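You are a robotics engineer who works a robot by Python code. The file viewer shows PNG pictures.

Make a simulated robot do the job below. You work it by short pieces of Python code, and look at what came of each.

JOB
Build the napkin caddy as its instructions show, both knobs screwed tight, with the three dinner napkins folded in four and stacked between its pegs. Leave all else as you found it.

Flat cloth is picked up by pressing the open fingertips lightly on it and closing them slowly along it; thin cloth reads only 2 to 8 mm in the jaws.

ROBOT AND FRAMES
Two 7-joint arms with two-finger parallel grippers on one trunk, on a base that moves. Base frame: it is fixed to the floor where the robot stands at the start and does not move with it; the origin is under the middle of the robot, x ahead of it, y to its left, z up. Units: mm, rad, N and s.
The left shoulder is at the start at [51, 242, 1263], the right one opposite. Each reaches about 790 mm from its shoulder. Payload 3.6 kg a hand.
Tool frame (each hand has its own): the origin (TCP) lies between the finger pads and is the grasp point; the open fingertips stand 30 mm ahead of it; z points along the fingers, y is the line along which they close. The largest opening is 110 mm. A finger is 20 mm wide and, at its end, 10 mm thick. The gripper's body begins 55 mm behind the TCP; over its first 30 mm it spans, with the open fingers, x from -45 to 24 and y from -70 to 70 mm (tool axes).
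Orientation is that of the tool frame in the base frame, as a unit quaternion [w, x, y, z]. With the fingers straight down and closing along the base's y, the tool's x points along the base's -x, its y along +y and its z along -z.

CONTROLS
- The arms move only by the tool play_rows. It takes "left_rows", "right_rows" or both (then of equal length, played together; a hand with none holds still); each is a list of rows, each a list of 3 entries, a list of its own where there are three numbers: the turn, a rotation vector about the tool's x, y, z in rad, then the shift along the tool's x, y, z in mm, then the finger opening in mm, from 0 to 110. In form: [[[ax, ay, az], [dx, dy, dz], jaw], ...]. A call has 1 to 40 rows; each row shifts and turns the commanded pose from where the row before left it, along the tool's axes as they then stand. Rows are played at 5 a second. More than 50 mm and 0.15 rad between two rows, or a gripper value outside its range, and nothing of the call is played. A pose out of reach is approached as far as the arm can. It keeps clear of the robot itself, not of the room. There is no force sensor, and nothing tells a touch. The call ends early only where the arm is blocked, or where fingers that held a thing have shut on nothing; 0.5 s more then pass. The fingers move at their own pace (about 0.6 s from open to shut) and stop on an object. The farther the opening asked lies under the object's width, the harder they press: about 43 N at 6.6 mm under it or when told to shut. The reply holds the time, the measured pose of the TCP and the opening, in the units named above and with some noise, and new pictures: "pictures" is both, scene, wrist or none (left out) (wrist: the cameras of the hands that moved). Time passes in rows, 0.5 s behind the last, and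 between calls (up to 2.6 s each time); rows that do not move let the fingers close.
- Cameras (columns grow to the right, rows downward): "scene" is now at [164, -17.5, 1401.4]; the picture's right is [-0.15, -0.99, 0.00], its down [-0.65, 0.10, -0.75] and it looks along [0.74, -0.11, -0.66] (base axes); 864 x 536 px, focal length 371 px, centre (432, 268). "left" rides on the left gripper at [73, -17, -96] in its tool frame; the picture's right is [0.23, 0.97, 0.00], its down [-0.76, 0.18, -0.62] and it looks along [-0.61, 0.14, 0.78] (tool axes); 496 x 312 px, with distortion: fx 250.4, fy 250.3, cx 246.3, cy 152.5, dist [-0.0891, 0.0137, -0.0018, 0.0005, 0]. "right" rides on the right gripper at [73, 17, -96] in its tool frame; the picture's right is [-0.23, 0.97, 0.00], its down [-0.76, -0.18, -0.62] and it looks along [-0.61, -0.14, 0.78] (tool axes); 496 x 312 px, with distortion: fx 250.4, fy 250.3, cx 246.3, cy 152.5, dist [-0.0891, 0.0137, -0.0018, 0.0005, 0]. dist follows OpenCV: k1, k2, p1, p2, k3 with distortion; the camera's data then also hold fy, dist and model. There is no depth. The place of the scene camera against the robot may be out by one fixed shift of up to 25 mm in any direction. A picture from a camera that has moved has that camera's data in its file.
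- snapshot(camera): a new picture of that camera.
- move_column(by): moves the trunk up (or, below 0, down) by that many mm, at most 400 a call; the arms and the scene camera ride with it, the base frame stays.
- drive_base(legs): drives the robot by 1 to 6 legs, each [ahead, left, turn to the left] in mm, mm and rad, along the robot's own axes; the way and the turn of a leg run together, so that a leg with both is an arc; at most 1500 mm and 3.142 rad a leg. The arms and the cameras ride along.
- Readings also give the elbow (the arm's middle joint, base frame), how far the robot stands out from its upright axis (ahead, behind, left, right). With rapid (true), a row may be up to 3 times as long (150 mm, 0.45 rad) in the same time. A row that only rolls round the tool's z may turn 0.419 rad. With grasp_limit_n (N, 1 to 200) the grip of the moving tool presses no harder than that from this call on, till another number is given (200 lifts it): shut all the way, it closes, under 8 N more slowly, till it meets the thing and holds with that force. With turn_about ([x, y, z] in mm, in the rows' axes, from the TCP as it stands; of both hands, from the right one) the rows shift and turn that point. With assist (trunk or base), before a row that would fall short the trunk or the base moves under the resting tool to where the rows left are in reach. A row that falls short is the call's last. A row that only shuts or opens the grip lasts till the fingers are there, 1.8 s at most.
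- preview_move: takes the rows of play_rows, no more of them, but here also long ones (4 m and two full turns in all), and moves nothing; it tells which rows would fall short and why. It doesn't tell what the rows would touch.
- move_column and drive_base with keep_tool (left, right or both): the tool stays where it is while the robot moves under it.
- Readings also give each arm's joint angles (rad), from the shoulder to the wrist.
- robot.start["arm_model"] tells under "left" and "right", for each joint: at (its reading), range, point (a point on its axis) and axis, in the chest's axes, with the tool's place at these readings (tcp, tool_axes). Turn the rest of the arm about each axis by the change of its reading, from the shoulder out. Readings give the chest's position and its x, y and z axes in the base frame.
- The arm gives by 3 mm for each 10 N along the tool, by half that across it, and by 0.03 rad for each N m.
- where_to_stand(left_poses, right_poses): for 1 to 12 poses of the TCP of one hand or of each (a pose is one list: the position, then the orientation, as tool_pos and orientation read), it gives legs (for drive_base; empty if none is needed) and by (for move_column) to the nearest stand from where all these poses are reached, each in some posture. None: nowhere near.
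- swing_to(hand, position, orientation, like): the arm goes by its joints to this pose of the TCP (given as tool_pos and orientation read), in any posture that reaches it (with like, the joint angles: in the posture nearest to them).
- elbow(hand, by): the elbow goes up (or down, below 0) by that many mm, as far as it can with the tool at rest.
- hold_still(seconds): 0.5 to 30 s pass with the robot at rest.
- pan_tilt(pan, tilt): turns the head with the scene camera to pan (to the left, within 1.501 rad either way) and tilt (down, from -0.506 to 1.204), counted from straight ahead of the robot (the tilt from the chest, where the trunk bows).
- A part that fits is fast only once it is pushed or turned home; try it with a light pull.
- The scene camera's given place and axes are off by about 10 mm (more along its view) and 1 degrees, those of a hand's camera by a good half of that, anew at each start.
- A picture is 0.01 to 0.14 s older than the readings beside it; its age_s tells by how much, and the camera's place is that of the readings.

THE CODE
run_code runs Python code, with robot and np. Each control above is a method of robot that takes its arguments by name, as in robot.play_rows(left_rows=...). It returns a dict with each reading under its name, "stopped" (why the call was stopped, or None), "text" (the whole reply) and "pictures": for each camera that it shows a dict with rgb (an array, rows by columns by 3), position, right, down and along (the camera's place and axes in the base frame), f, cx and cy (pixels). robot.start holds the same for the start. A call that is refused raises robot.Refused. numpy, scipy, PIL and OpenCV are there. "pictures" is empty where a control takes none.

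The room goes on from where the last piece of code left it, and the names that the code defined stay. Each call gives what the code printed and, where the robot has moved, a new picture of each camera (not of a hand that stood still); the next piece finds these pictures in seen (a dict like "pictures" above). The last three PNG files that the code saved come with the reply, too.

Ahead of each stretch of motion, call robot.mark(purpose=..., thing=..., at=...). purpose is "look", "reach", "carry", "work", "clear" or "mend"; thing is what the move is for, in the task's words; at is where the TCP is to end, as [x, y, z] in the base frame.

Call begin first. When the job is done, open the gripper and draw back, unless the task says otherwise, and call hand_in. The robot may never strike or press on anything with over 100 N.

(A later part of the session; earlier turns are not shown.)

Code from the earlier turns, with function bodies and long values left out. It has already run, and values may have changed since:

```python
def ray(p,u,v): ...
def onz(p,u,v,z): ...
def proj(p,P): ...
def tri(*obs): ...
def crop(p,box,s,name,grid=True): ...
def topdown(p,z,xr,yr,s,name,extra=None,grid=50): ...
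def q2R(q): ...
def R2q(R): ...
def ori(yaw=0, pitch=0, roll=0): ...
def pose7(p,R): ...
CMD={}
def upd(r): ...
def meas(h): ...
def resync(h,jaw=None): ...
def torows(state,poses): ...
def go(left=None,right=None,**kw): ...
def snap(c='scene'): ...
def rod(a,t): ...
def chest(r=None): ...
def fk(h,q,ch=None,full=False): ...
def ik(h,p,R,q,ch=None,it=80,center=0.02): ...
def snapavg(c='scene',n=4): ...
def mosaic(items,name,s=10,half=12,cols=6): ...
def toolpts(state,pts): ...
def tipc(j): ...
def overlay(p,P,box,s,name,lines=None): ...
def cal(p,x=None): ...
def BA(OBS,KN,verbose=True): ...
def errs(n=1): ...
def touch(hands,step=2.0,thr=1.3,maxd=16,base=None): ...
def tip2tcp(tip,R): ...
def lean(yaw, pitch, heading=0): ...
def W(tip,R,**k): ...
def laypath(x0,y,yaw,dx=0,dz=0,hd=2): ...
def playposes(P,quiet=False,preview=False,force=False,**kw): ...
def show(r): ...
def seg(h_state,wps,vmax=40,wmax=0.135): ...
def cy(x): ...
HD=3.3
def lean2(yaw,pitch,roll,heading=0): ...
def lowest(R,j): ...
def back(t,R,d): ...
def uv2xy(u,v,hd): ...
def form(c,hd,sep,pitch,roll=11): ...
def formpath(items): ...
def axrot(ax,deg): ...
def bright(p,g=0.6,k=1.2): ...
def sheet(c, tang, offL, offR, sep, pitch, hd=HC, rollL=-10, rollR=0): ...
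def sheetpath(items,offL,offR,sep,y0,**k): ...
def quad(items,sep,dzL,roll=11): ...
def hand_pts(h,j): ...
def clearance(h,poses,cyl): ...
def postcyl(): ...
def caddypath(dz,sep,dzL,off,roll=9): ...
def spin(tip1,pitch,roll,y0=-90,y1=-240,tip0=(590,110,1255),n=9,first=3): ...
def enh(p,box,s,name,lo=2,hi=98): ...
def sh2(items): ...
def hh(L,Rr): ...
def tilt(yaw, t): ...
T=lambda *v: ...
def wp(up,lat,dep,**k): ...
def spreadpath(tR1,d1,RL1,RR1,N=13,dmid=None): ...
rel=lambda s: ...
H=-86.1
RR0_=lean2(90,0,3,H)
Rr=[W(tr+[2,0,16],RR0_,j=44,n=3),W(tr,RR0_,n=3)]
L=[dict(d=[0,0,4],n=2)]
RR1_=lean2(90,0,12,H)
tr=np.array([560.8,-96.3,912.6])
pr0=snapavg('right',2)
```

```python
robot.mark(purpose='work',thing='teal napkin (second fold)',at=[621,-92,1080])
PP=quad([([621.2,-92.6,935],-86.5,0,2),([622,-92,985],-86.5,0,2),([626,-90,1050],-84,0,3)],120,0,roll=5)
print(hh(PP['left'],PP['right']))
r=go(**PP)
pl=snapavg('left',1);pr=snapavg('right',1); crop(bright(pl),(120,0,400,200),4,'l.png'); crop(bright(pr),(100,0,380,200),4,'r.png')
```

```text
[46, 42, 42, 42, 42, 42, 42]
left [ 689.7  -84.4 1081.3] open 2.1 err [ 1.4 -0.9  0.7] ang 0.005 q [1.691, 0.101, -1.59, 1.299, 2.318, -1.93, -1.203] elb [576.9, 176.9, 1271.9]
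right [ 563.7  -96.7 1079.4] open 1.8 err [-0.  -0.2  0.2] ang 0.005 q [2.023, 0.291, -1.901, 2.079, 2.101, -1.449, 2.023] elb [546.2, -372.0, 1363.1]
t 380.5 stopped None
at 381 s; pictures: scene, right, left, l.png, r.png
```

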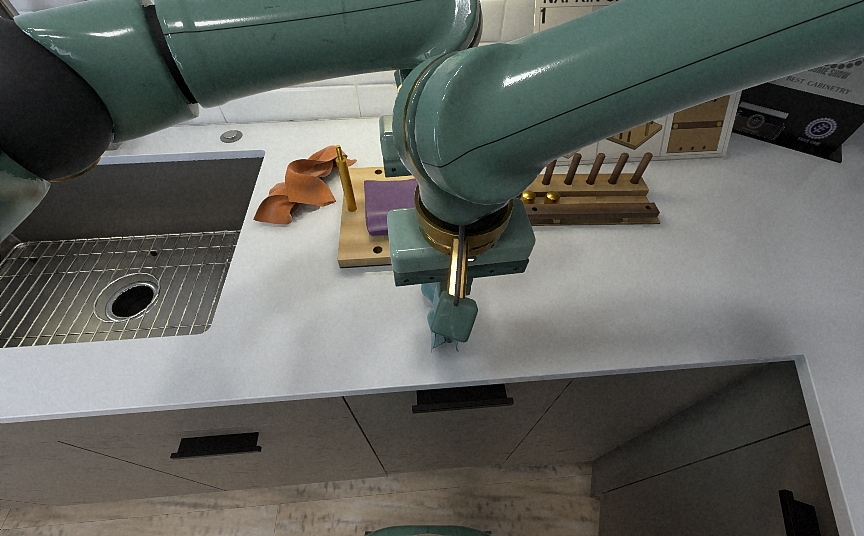

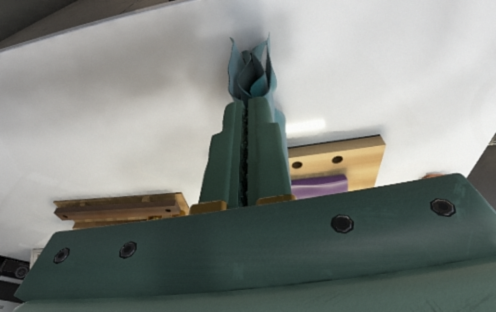

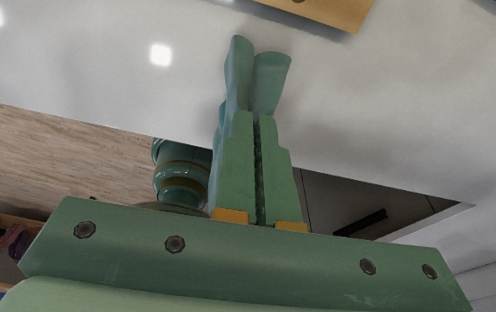

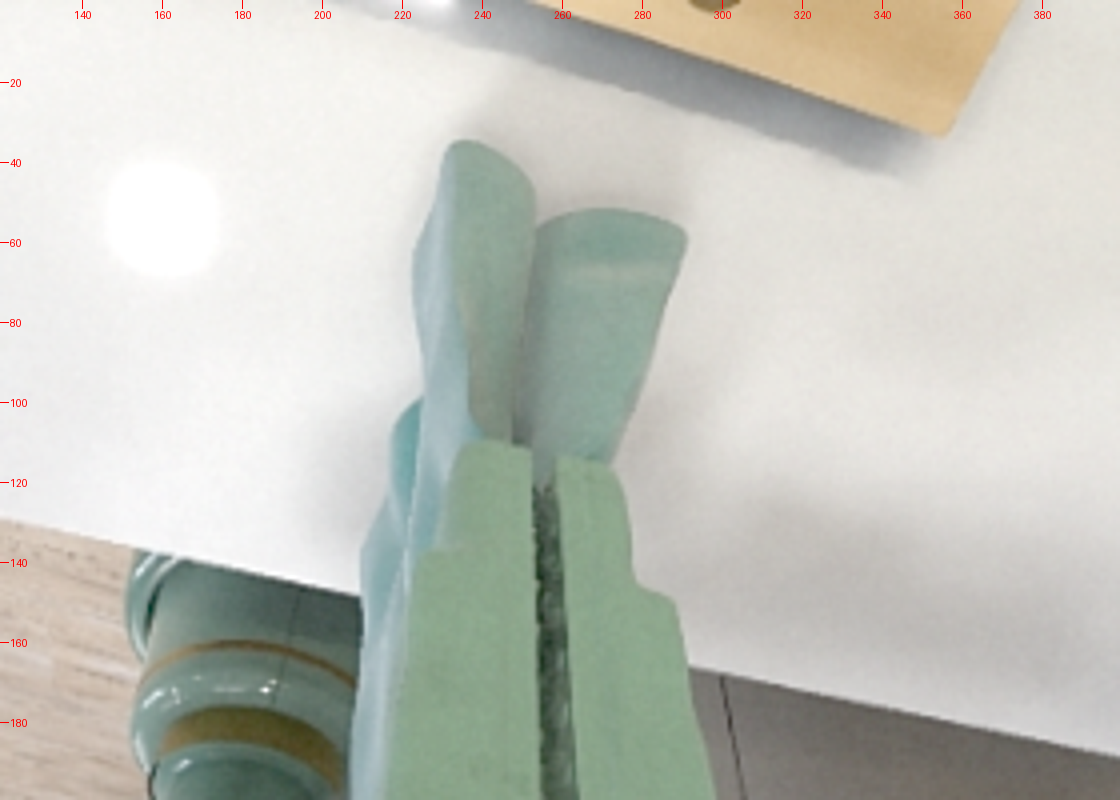

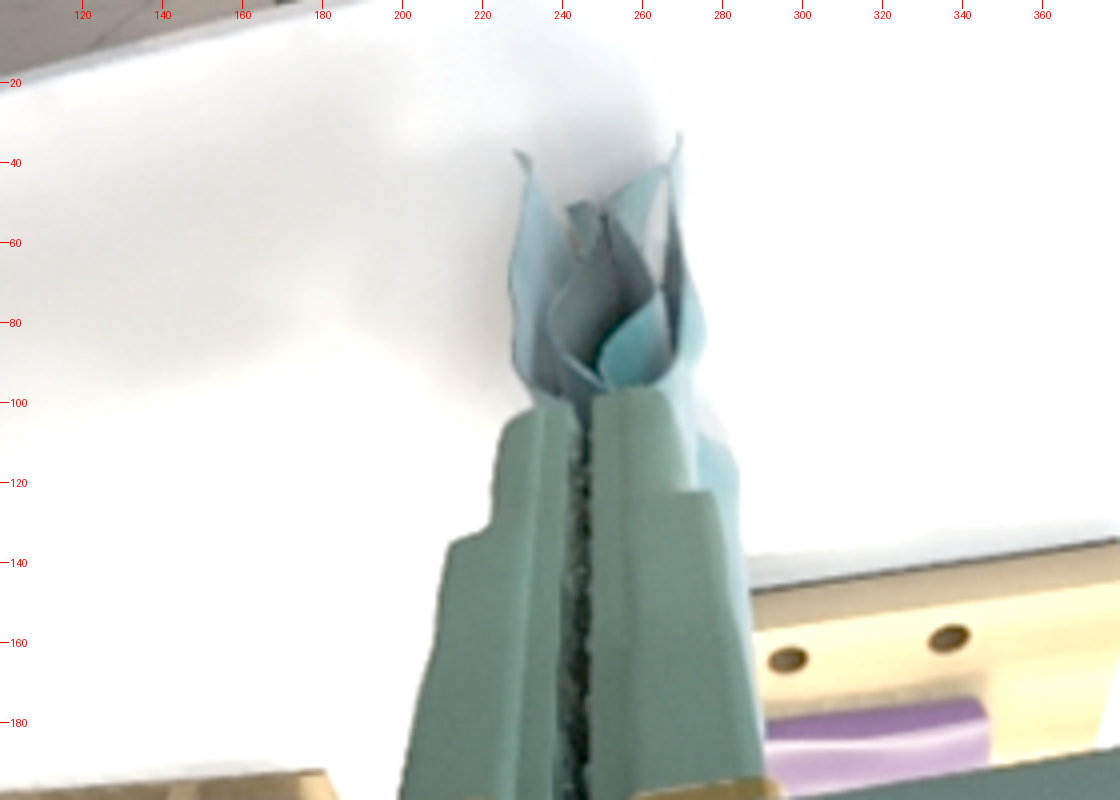

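```python
PT=quad([([640,-85,1060],-62,3,3),([670,-68,1072],-28,12,5),([705,-51,1080],3.3,22,5)],119,0,roll=3)
print(hh(PT['left'],PT['right'])); go(**PT,preview=True)
for roll in (0,2,4):
  for off in (0,2,4):
    PC=caddypath(8,119,0,off,roll=roll)
    st={h:[PT[h][-1]['p'],PT[h][-1]['R'],0] for h in PT}
    print(roll,off,[clearance(h,seg(st[h],PC[h]),postcyl()) for h in ('left','right')],hh([dict(PC['left'][-1],n=40)],[dict(PC['right'][-1],n=40)])[-1])
```

```text
[38, 35, 34, 31, 29, 29, 31, 34, 32, 30, 30, 32, 34]
every row is in reach
0 0 [(np.float64(19.0), 9, [836.0, 55.0]), (np.float64(21.2), 9, [848.0, -144.0])] 19
0 2 [(np.float64(18.4), 9, [836.0, 55.0]), (np.float64(21.9), 9, [848.0, -144.0])] 19
0 4 [(np.float64(17.1), 19, [836.0, 55.0]), (np.float64(22.6), 9, [848.0, -144.0])] 19
2 0 [(np.float64(16.6), 9, [836.0, 55.0]), (np.float64(18.6), 9, [848.0, -144.0])] 29
2 2 [(np.float64(16.0), 9, [836.0, 55.0]), (np.float64(19.2), 9, [848.0, -144.0])] 29
2 4 [(np.float64(15.5), 9, [836.0, 55.0]), (np.float64(19.9), 9, [848.0, -144.0])] 29
4 0 [(np.float64(14.3), 9, [836.0, 55.0]), (np.float64(16.0), 9, [848.0, -144.0])] 38
4 2 [(np.float64(13.8), 9, [836.0, 55.0]), (np.float64(16.6), 9, [848.0, -144.0])] 38
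4 4 [(np.float64(13.4), 9, [836.0, 55.0]), (np.float64(17.2), 9, [848.0, -144.0])] 38
at 381 s; pictures: scene
```

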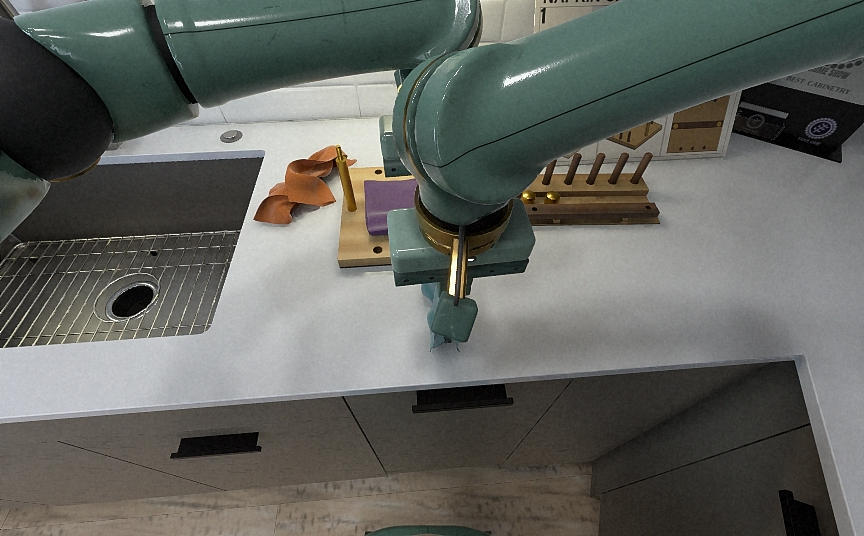

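```python
robot.mark(purpose='carry',thing='teal napkin',at=[695,-51,1108])
PT=quad([([640,-85,1060],-62,3,3),([670,-68,1072],-28,12,5),([705,-51,1080],3.3,22,5)],119,0,roll=2.5)
r=go(**PT)
p=snapavg('scene',2); crop(bright(p),(320,150,520,330),6,'c.png')
pl=snapavg('left',1);pr=snapavg('right',1); crop(bright(pl),(100,0,380,200),4,'l.png'); crop(bright(pr),(120,0,400,200),4,'r.png')
```

```text
left [ 691.5    7.8 1109.3] open 2.3 err [ 1.2 -1.3  0.8] ang 0.002 q [1.965, 0.452, -1.854, 1.913, 1.84, -1.524, 0.436] elb [547.1, 286.0, 1344.0]
right [ 697.9 -111.7 1108.2] open 1.8 err [0.6 0.7 1.1] ang 0.006 q [1.747, 0.403, -1.607, 1.836, 1.799, -1.71, 0.328] elb [551.9, -403.9, 1289.0]
t 384.6 stopped None
at 385 s; pictures: scene, right, left, c.png, l.png, r.png
```

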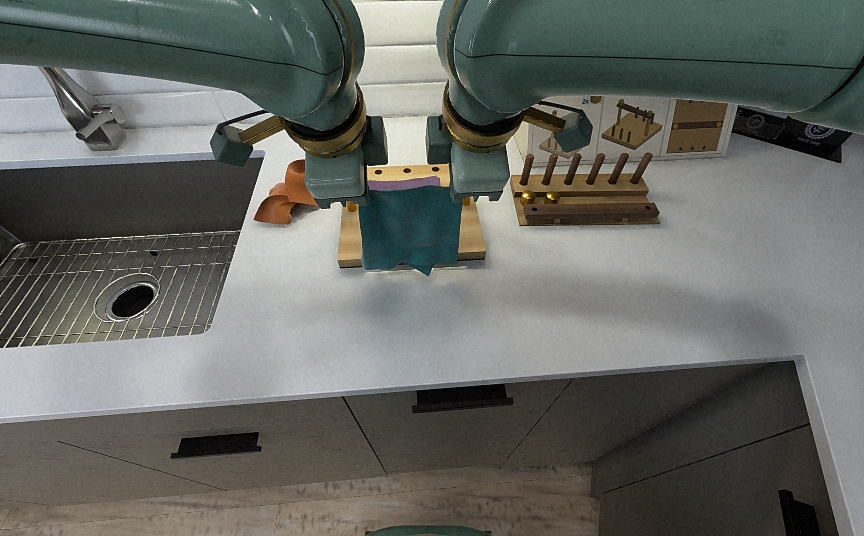

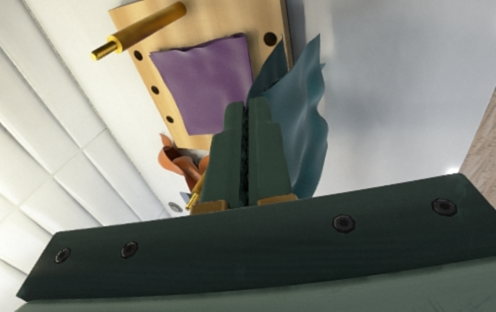

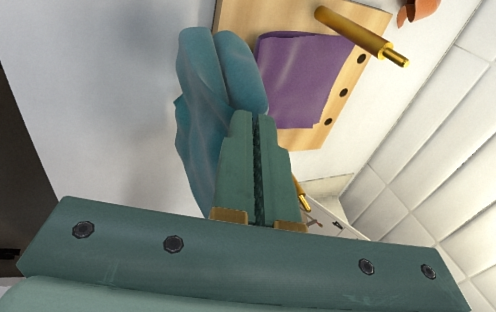

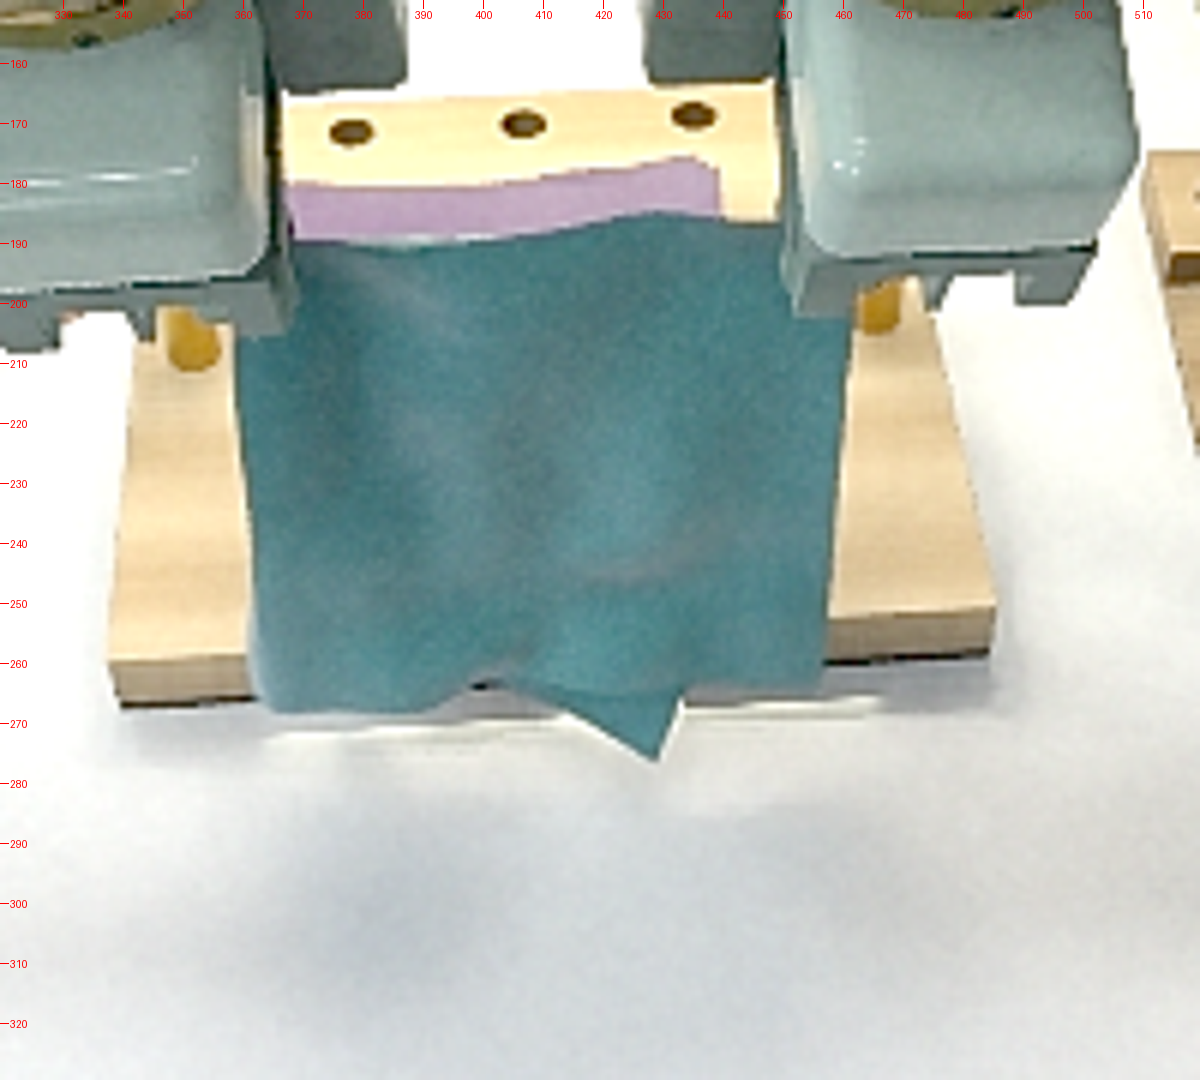

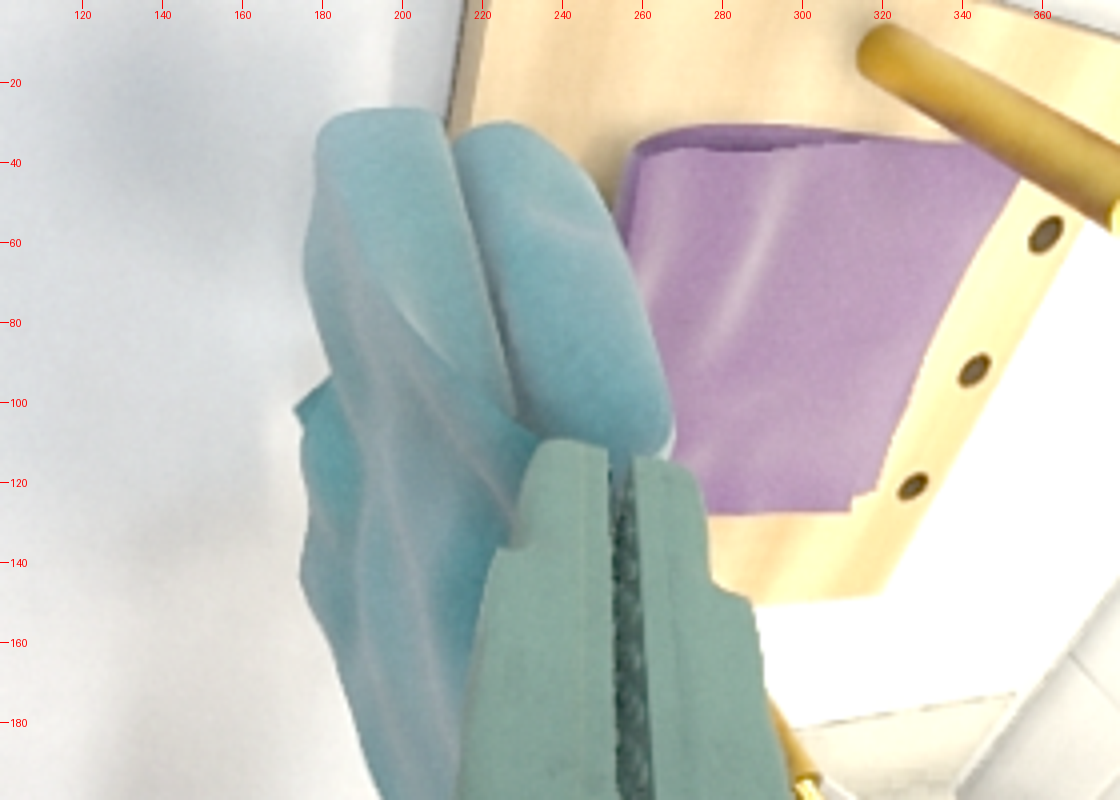

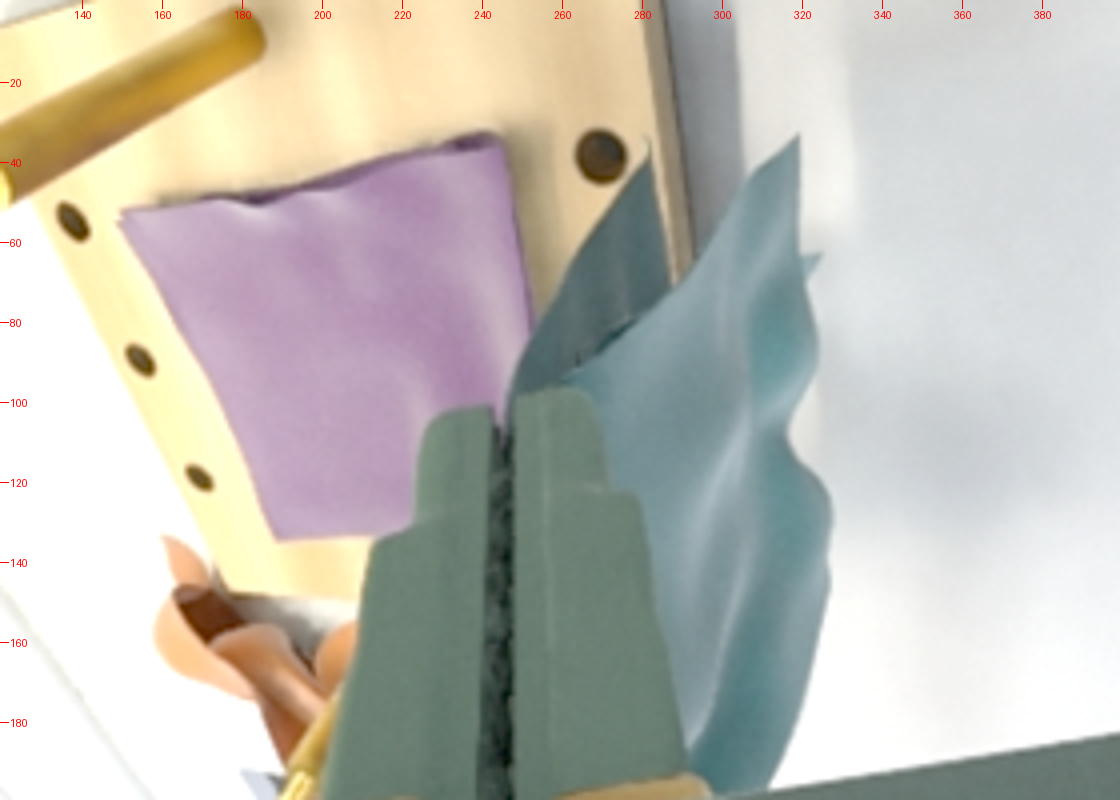

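```python
P,PR,PL=cal(p),cal(pr),cal(pl)
print('inner',tri((P,428,276),(PR,324,63),(PL,173,102)))
print('outer near',tri((P,456,263),(PR,319,33)))
print('fold corner',tri((P,364,267),(PL,182,30)))
```

```text
inner (array([688.1, -72.5, 931. ]), [2.4, 2.0, 0.5])
outer near (array([ 687.9, -113.6,  962.4]), [2.2, 2.2])
fold corner (array([682.4,  17.4, 960.4]), [0.9, 0.9])
at 385 s; pictures: none, as the robot has not moved
```

```python
robot.mark(purpose='mend',thing='teal napkin (take all four layers)',at=[685,-75,1065])
a=np.radians(60)
tl1=np.array([680,5,1155.]); d1=np.r_[uv2xy(0,-118*np.cos(a),HD),-118*np.sin(a)]
PP=spreadpath(tl1+d1,-d1,lean2(-90,8,15,HD),lean2(90,0,60,HD),N=9)
go(**PP,preview=True)
```

```text
9 9 [38, 44, 52, 60, 69, 78, 86, 93, 99]
every row is in reach
at 385 s; pictures: scene
```

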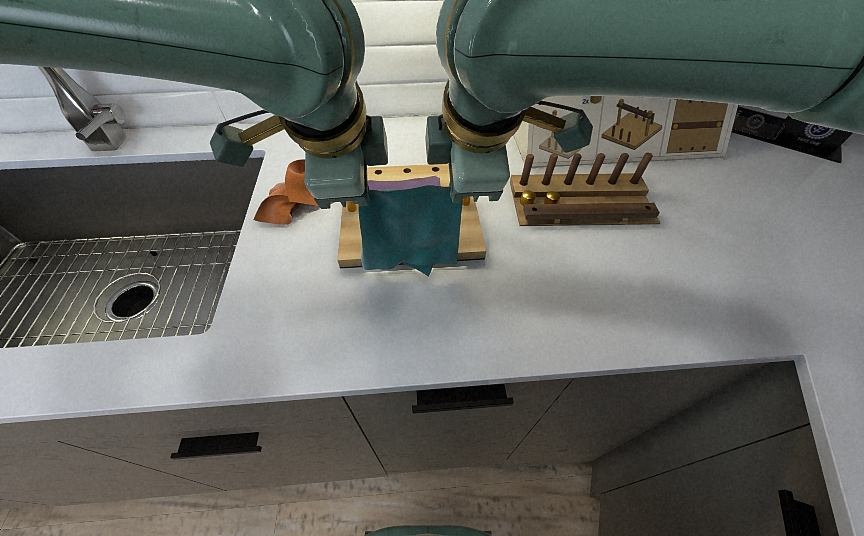

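```python
r=go(**PP)
p=snapavg('scene',2); crop(bright(p),(280,120,500,330),5.5,'c.png')
pl=snapavg('left',1);pr=snapavg('right',2); crop(bright(pl),(100,0,380,200),4,'l.png'); crop(bright(pr,0.5),(140,0,360,160),5.5,'r.png')
```

```text
left [ 677.6   -4.  1183.4] open 2.1 err [ 1.2 -1.  -0.3] ang 0.009 q [2.19, 0.19, -1.929, 1.574, 2.515, -1.915, 0.389] elb [538.0, 207.0, 1412.0]
right [ 686.   -79.6 1070.7] open 1.8 err [1.1 0.2 2.9] ang 0.004 q [1.129, 0.572, -1.127, 1.637, 2.204, -1.126, -0.606] elb [499.1, -455.0, 1134.0]
t 387.7 stopped None
at 388 s; pictures: scene, right, left, c.png, l.png, r.png
```

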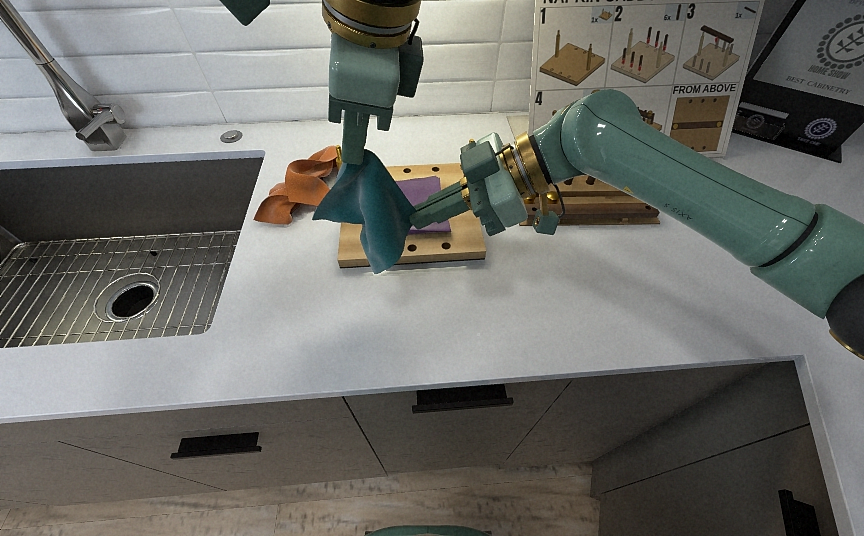

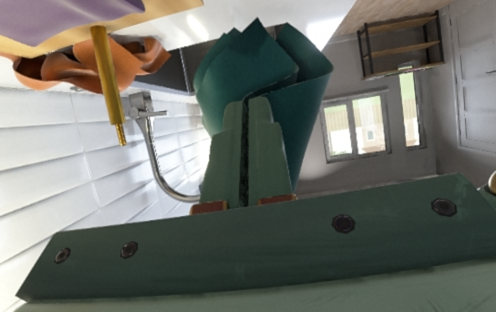

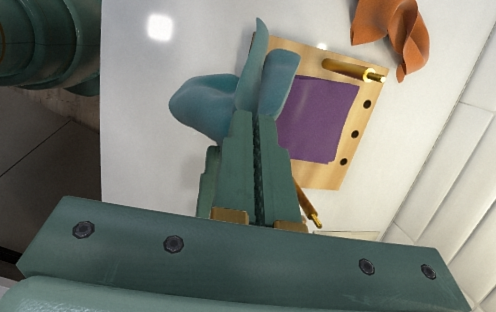

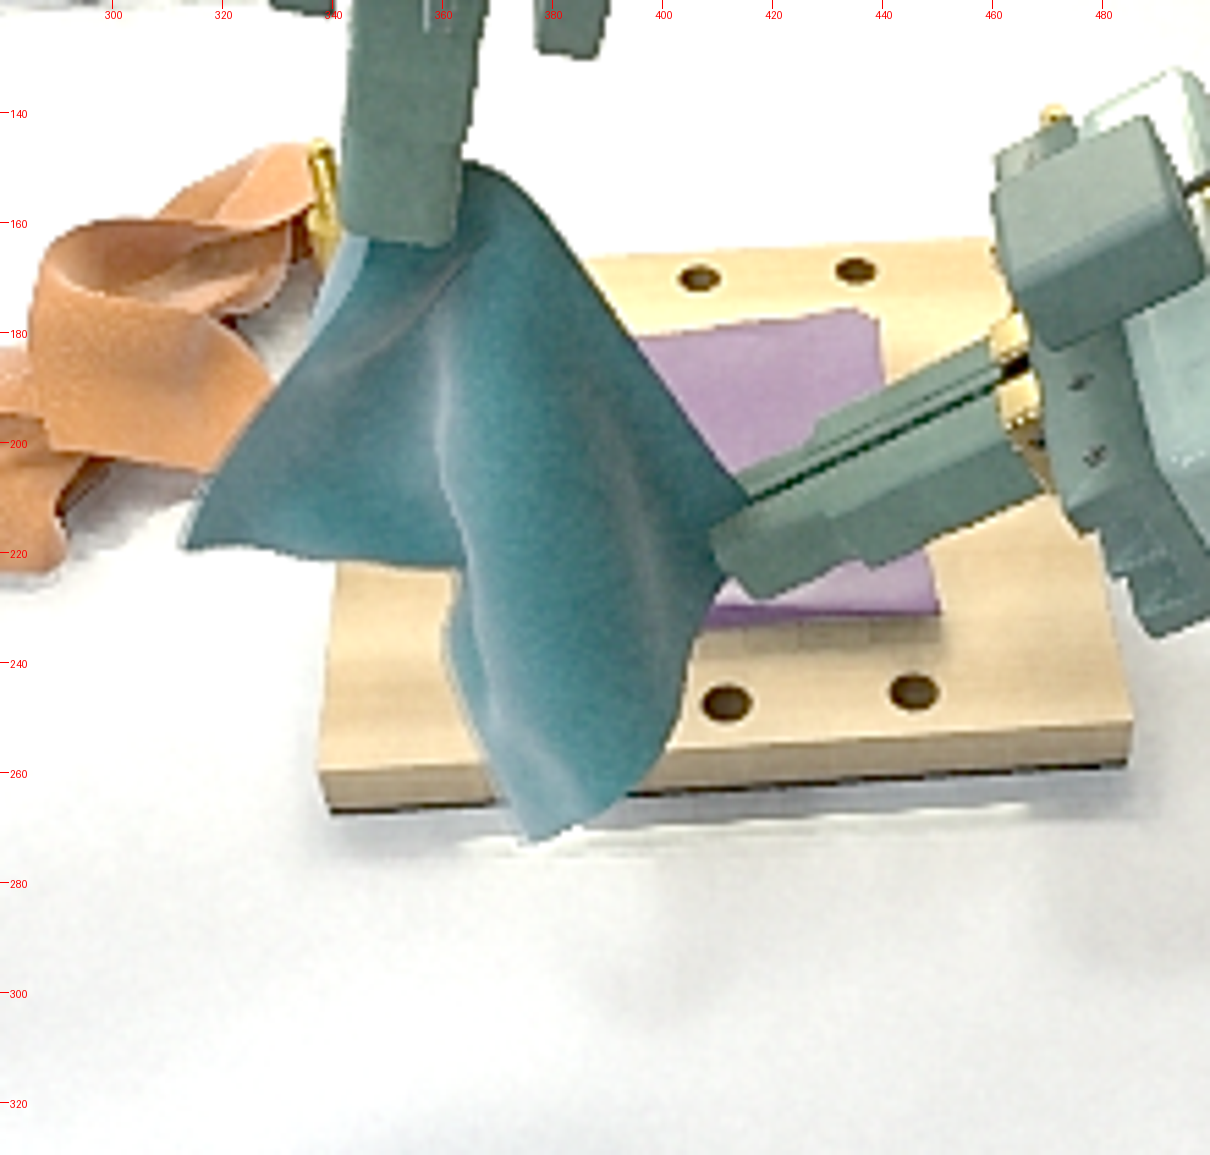

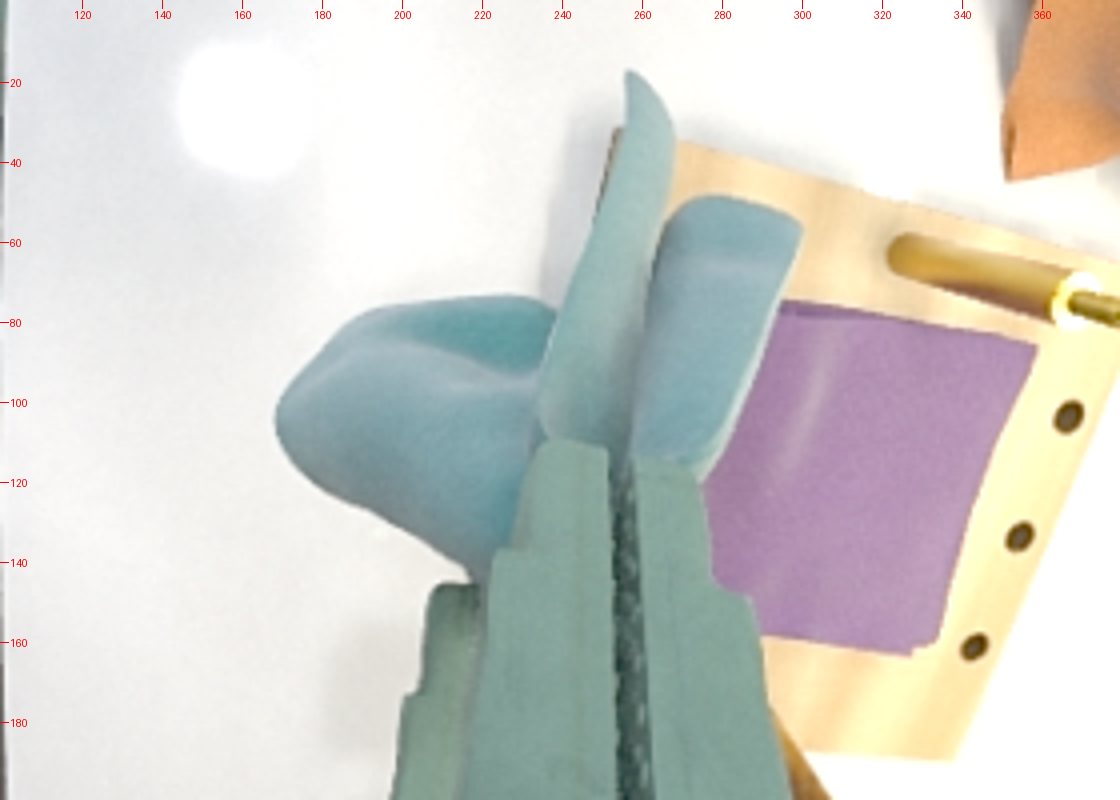

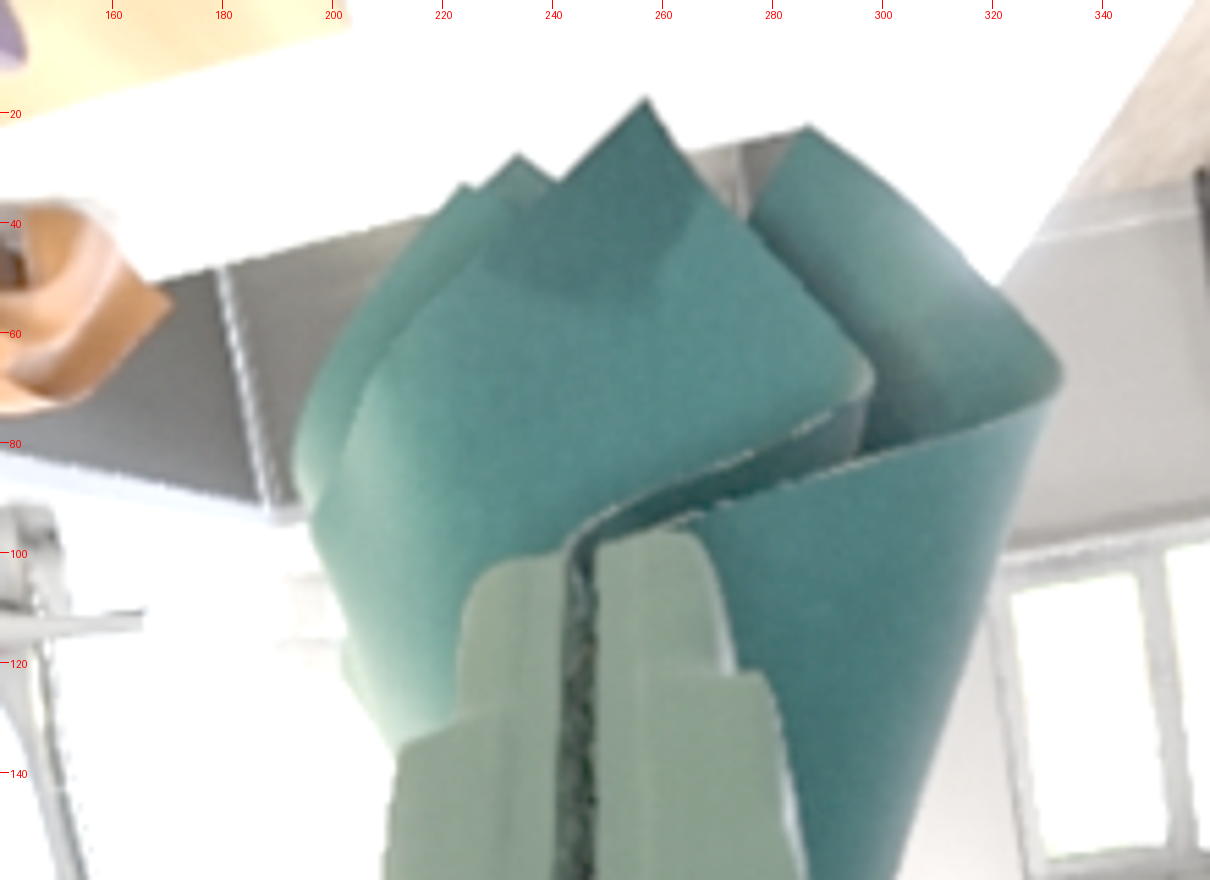

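```python
a=np.radians(48)
tl1=np.array([685,45,1150.]); d1=np.r_[uv2xy(0,-116*np.cos(a),HD),-116*np.sin(a)]
for rl in (48,42):
    PP=spreadpath(tl1+d1,-d1,lean2(-90,8,rl,HD),lean2(90,4,52,HD),N=6)
    go(**PP,preview=True)
```

```text
6 6 [90, 77, 62, 48, 36, 26]
every row is in reach
6 6 [91, 80, 68, 55, 44, 37]
every row is in reach
at 388 s; pictures: scene
```

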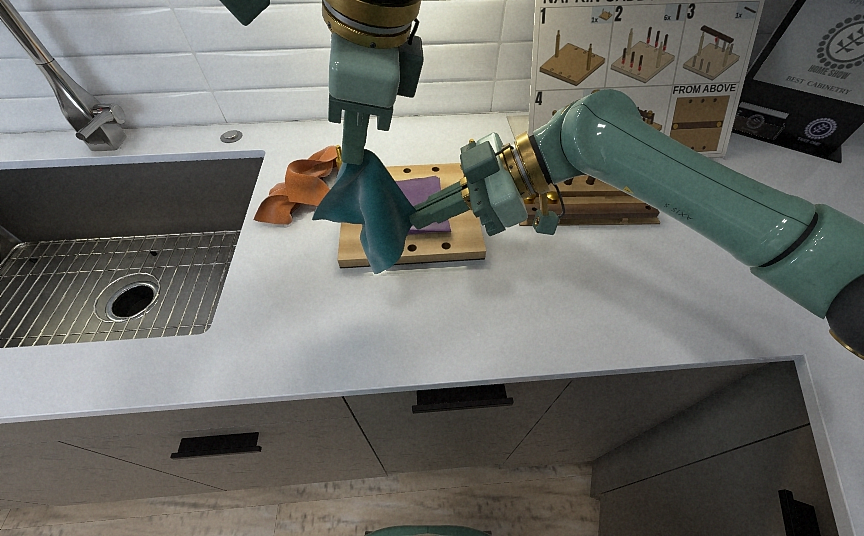

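```python
PP=spreadpath(tl1+d1,-d1,lean2(-90,8,45,HD),lean2(90,4,52,HD),N=6)
r=go(**PP)
p=snapavg('scene',2); crop(bright(p),(260,100,480,310),5.5,'c.png')
pl=snapavg('left',1);pr=snapavg('right',2); crop(bright(pl),(100,0,380,200),4,'l.png'); crop(bright(pr,0.5),(140,0,360,160),5.5,'r.png')
```

```text
6 6 [90, 79, 65, 52, 40, 32]
left [ 684.7   22.9 1171.6] open 2.1 err [ 1.4 -0.8  0.6] ang 0.006 q [2.239, -0.126, -2.25, 1.36, 2.787, -2.246, 0.489] elb [529.0, 114.1, 1416.2]
right [ 688.9  -55.4 1083.3] open 1.8 err [-0.6  0.8  1.1] ang 0.010 q [1.258, 0.51, -1.213, 1.658, 2.054, -1.15, -0.429] elb [522.0, -437.0, 1160.9]
t 390.7 stopped None
at 391 s; pictures: scene, right, left, c.png, l.png, r.png
```

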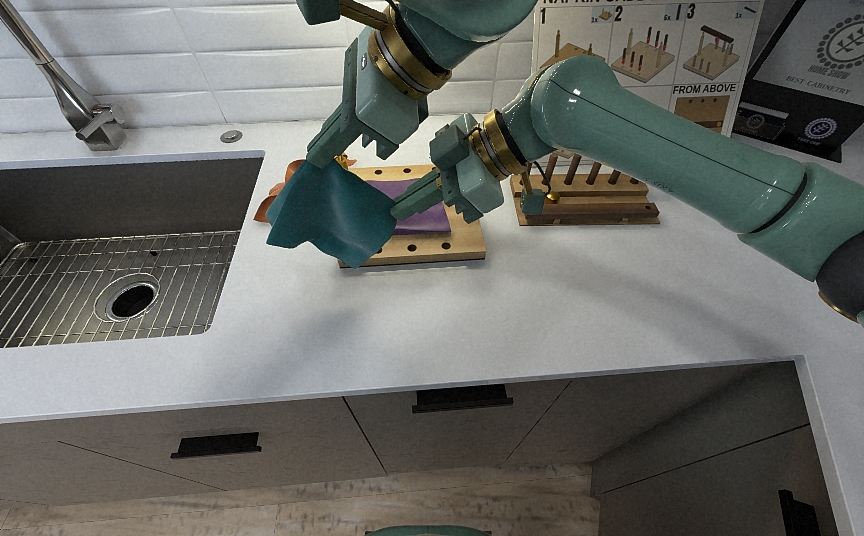

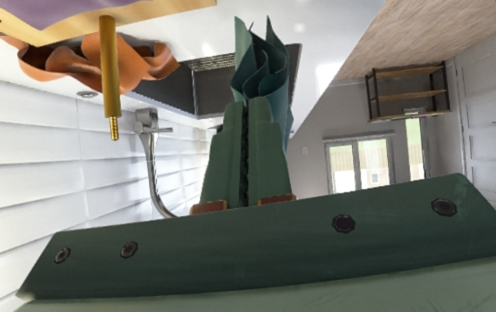

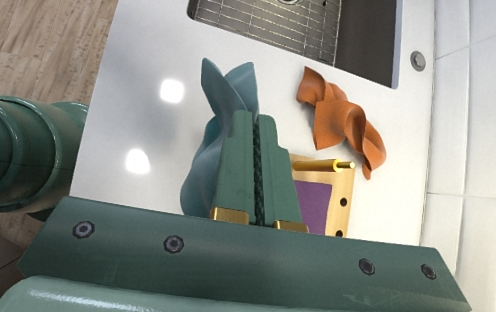

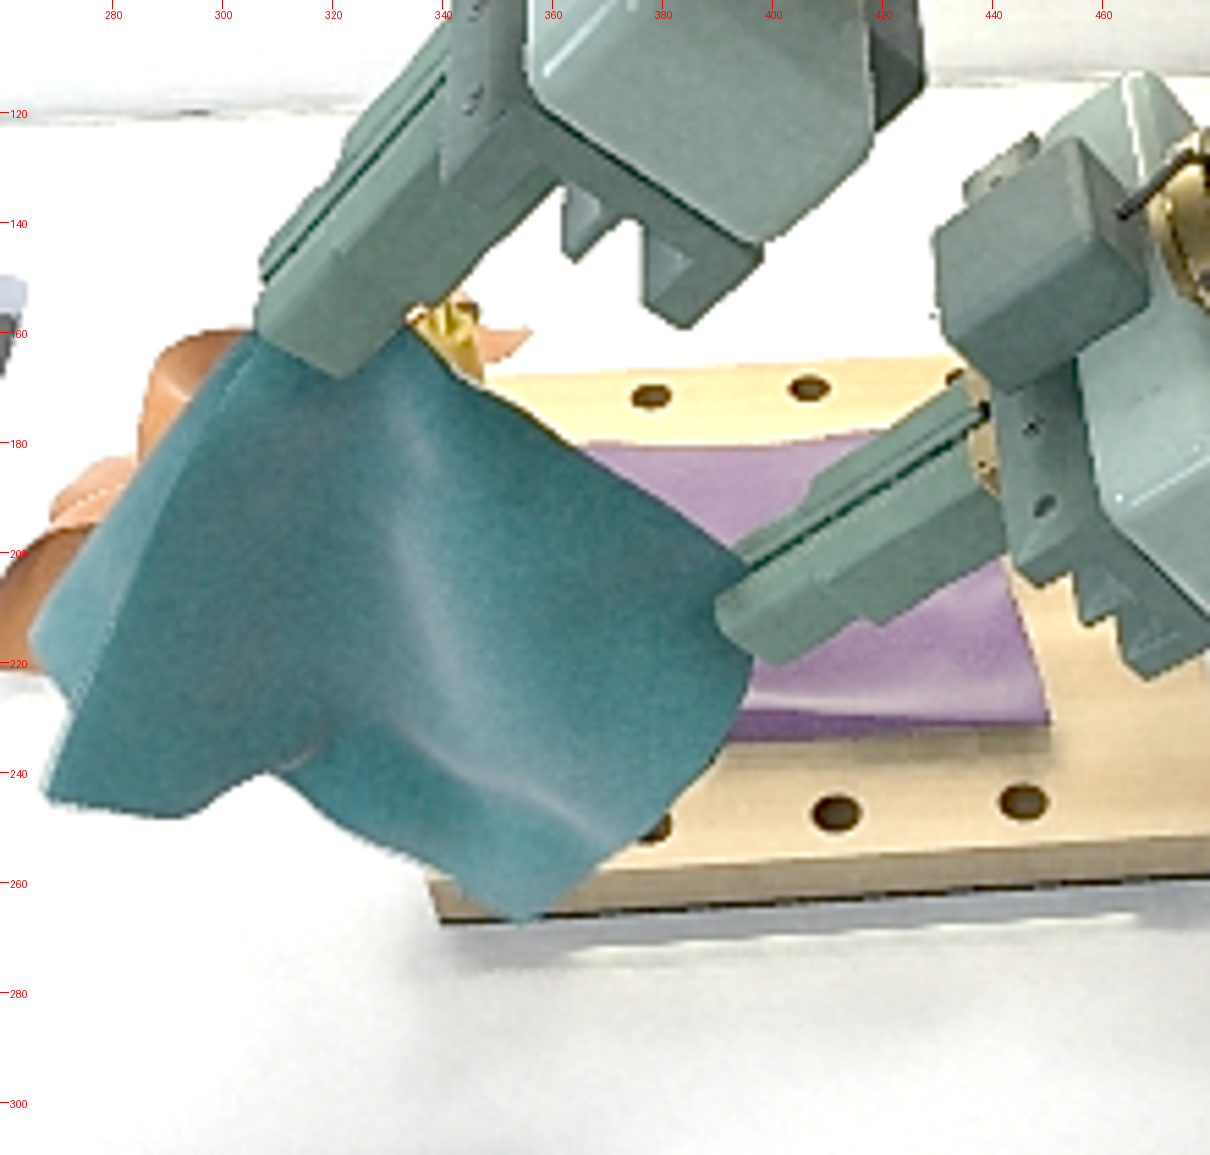

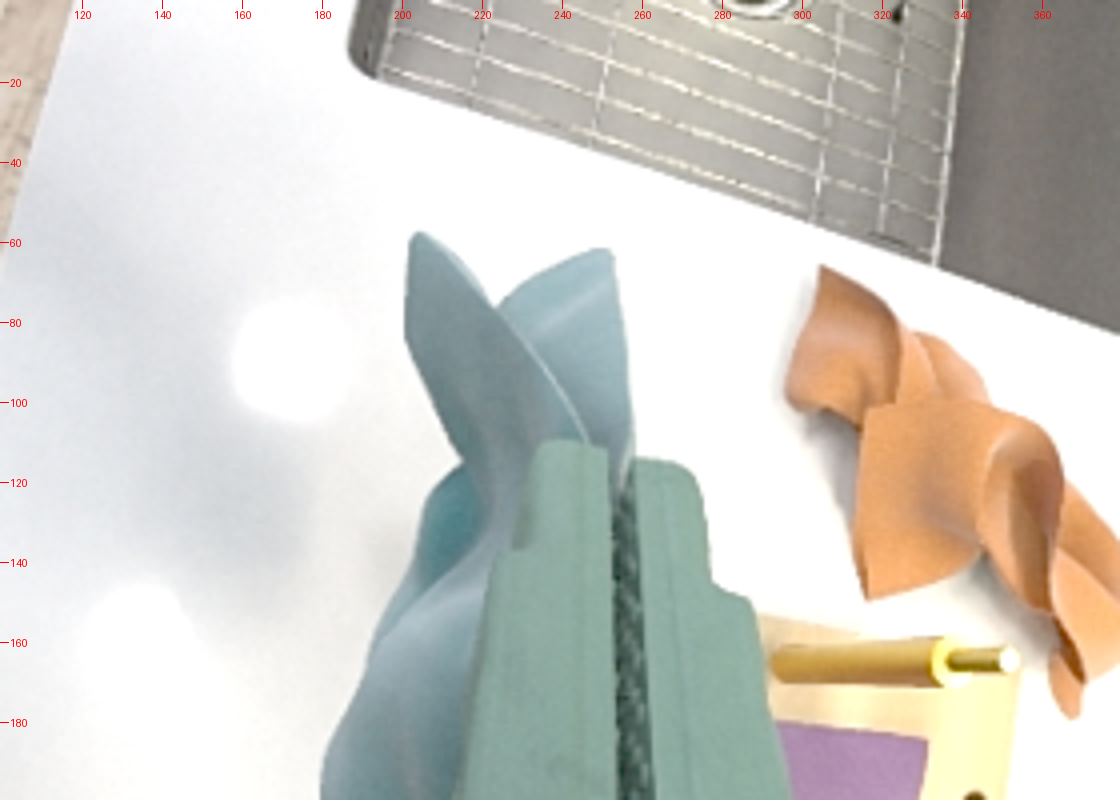

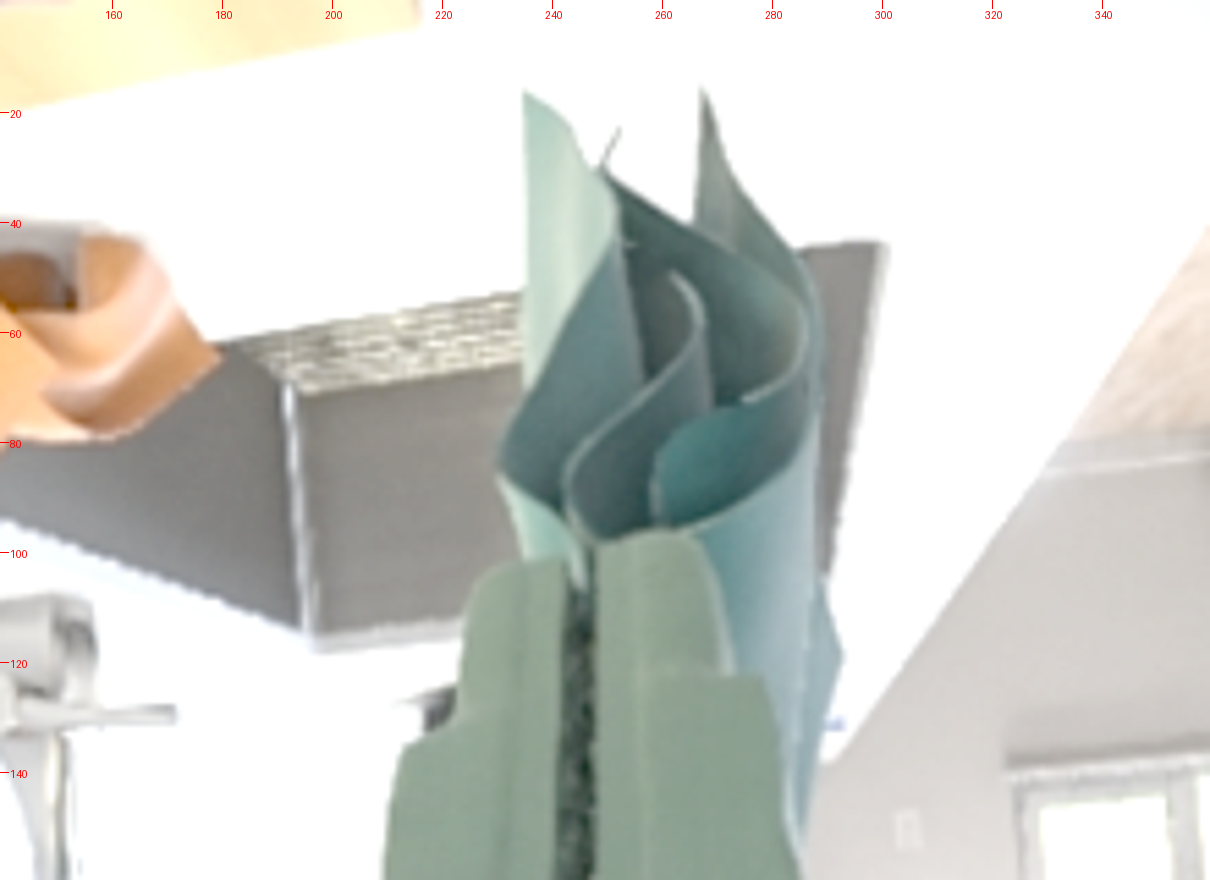

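```python
Rg=CMD['right'][1]; T=lambda *v: Rg.apply(v)
r=go(right=[dict(d=T(0,2,3),j=30,n=2),dict(d=T(0,4,17),j=50,n=2),dict(n=2)])
p=snapavg('scene',2); crop(bright(p),(260,100,480,310),5.5,'c.png')
pr=snapavg('right',2); crop(bright(pr,0.5),(140,0,360,180),5.5,'r.png')
```

```text
left [ 684.7   22.9 1171.7] open 2.1 err [ 1.4 -0.8  0.7] ang 0.006 q [2.239, -0.126, -2.25, 1.36, 2.787, -2.246, 0.489] elb [529.0, 114.1, 1416.2]
right [ 683.4  -40.  1071.1] open 49.9 err [-0.1  0.7  1.6] ang 0.007 q [1.239, 0.478, -1.23, 1.658, 1.998, -1.117, -0.414] elb [522.8, -426.7, 1154.1]
t 392.5 stopped None
at 393 s; pictures: scene, right, c.png, r.png
```

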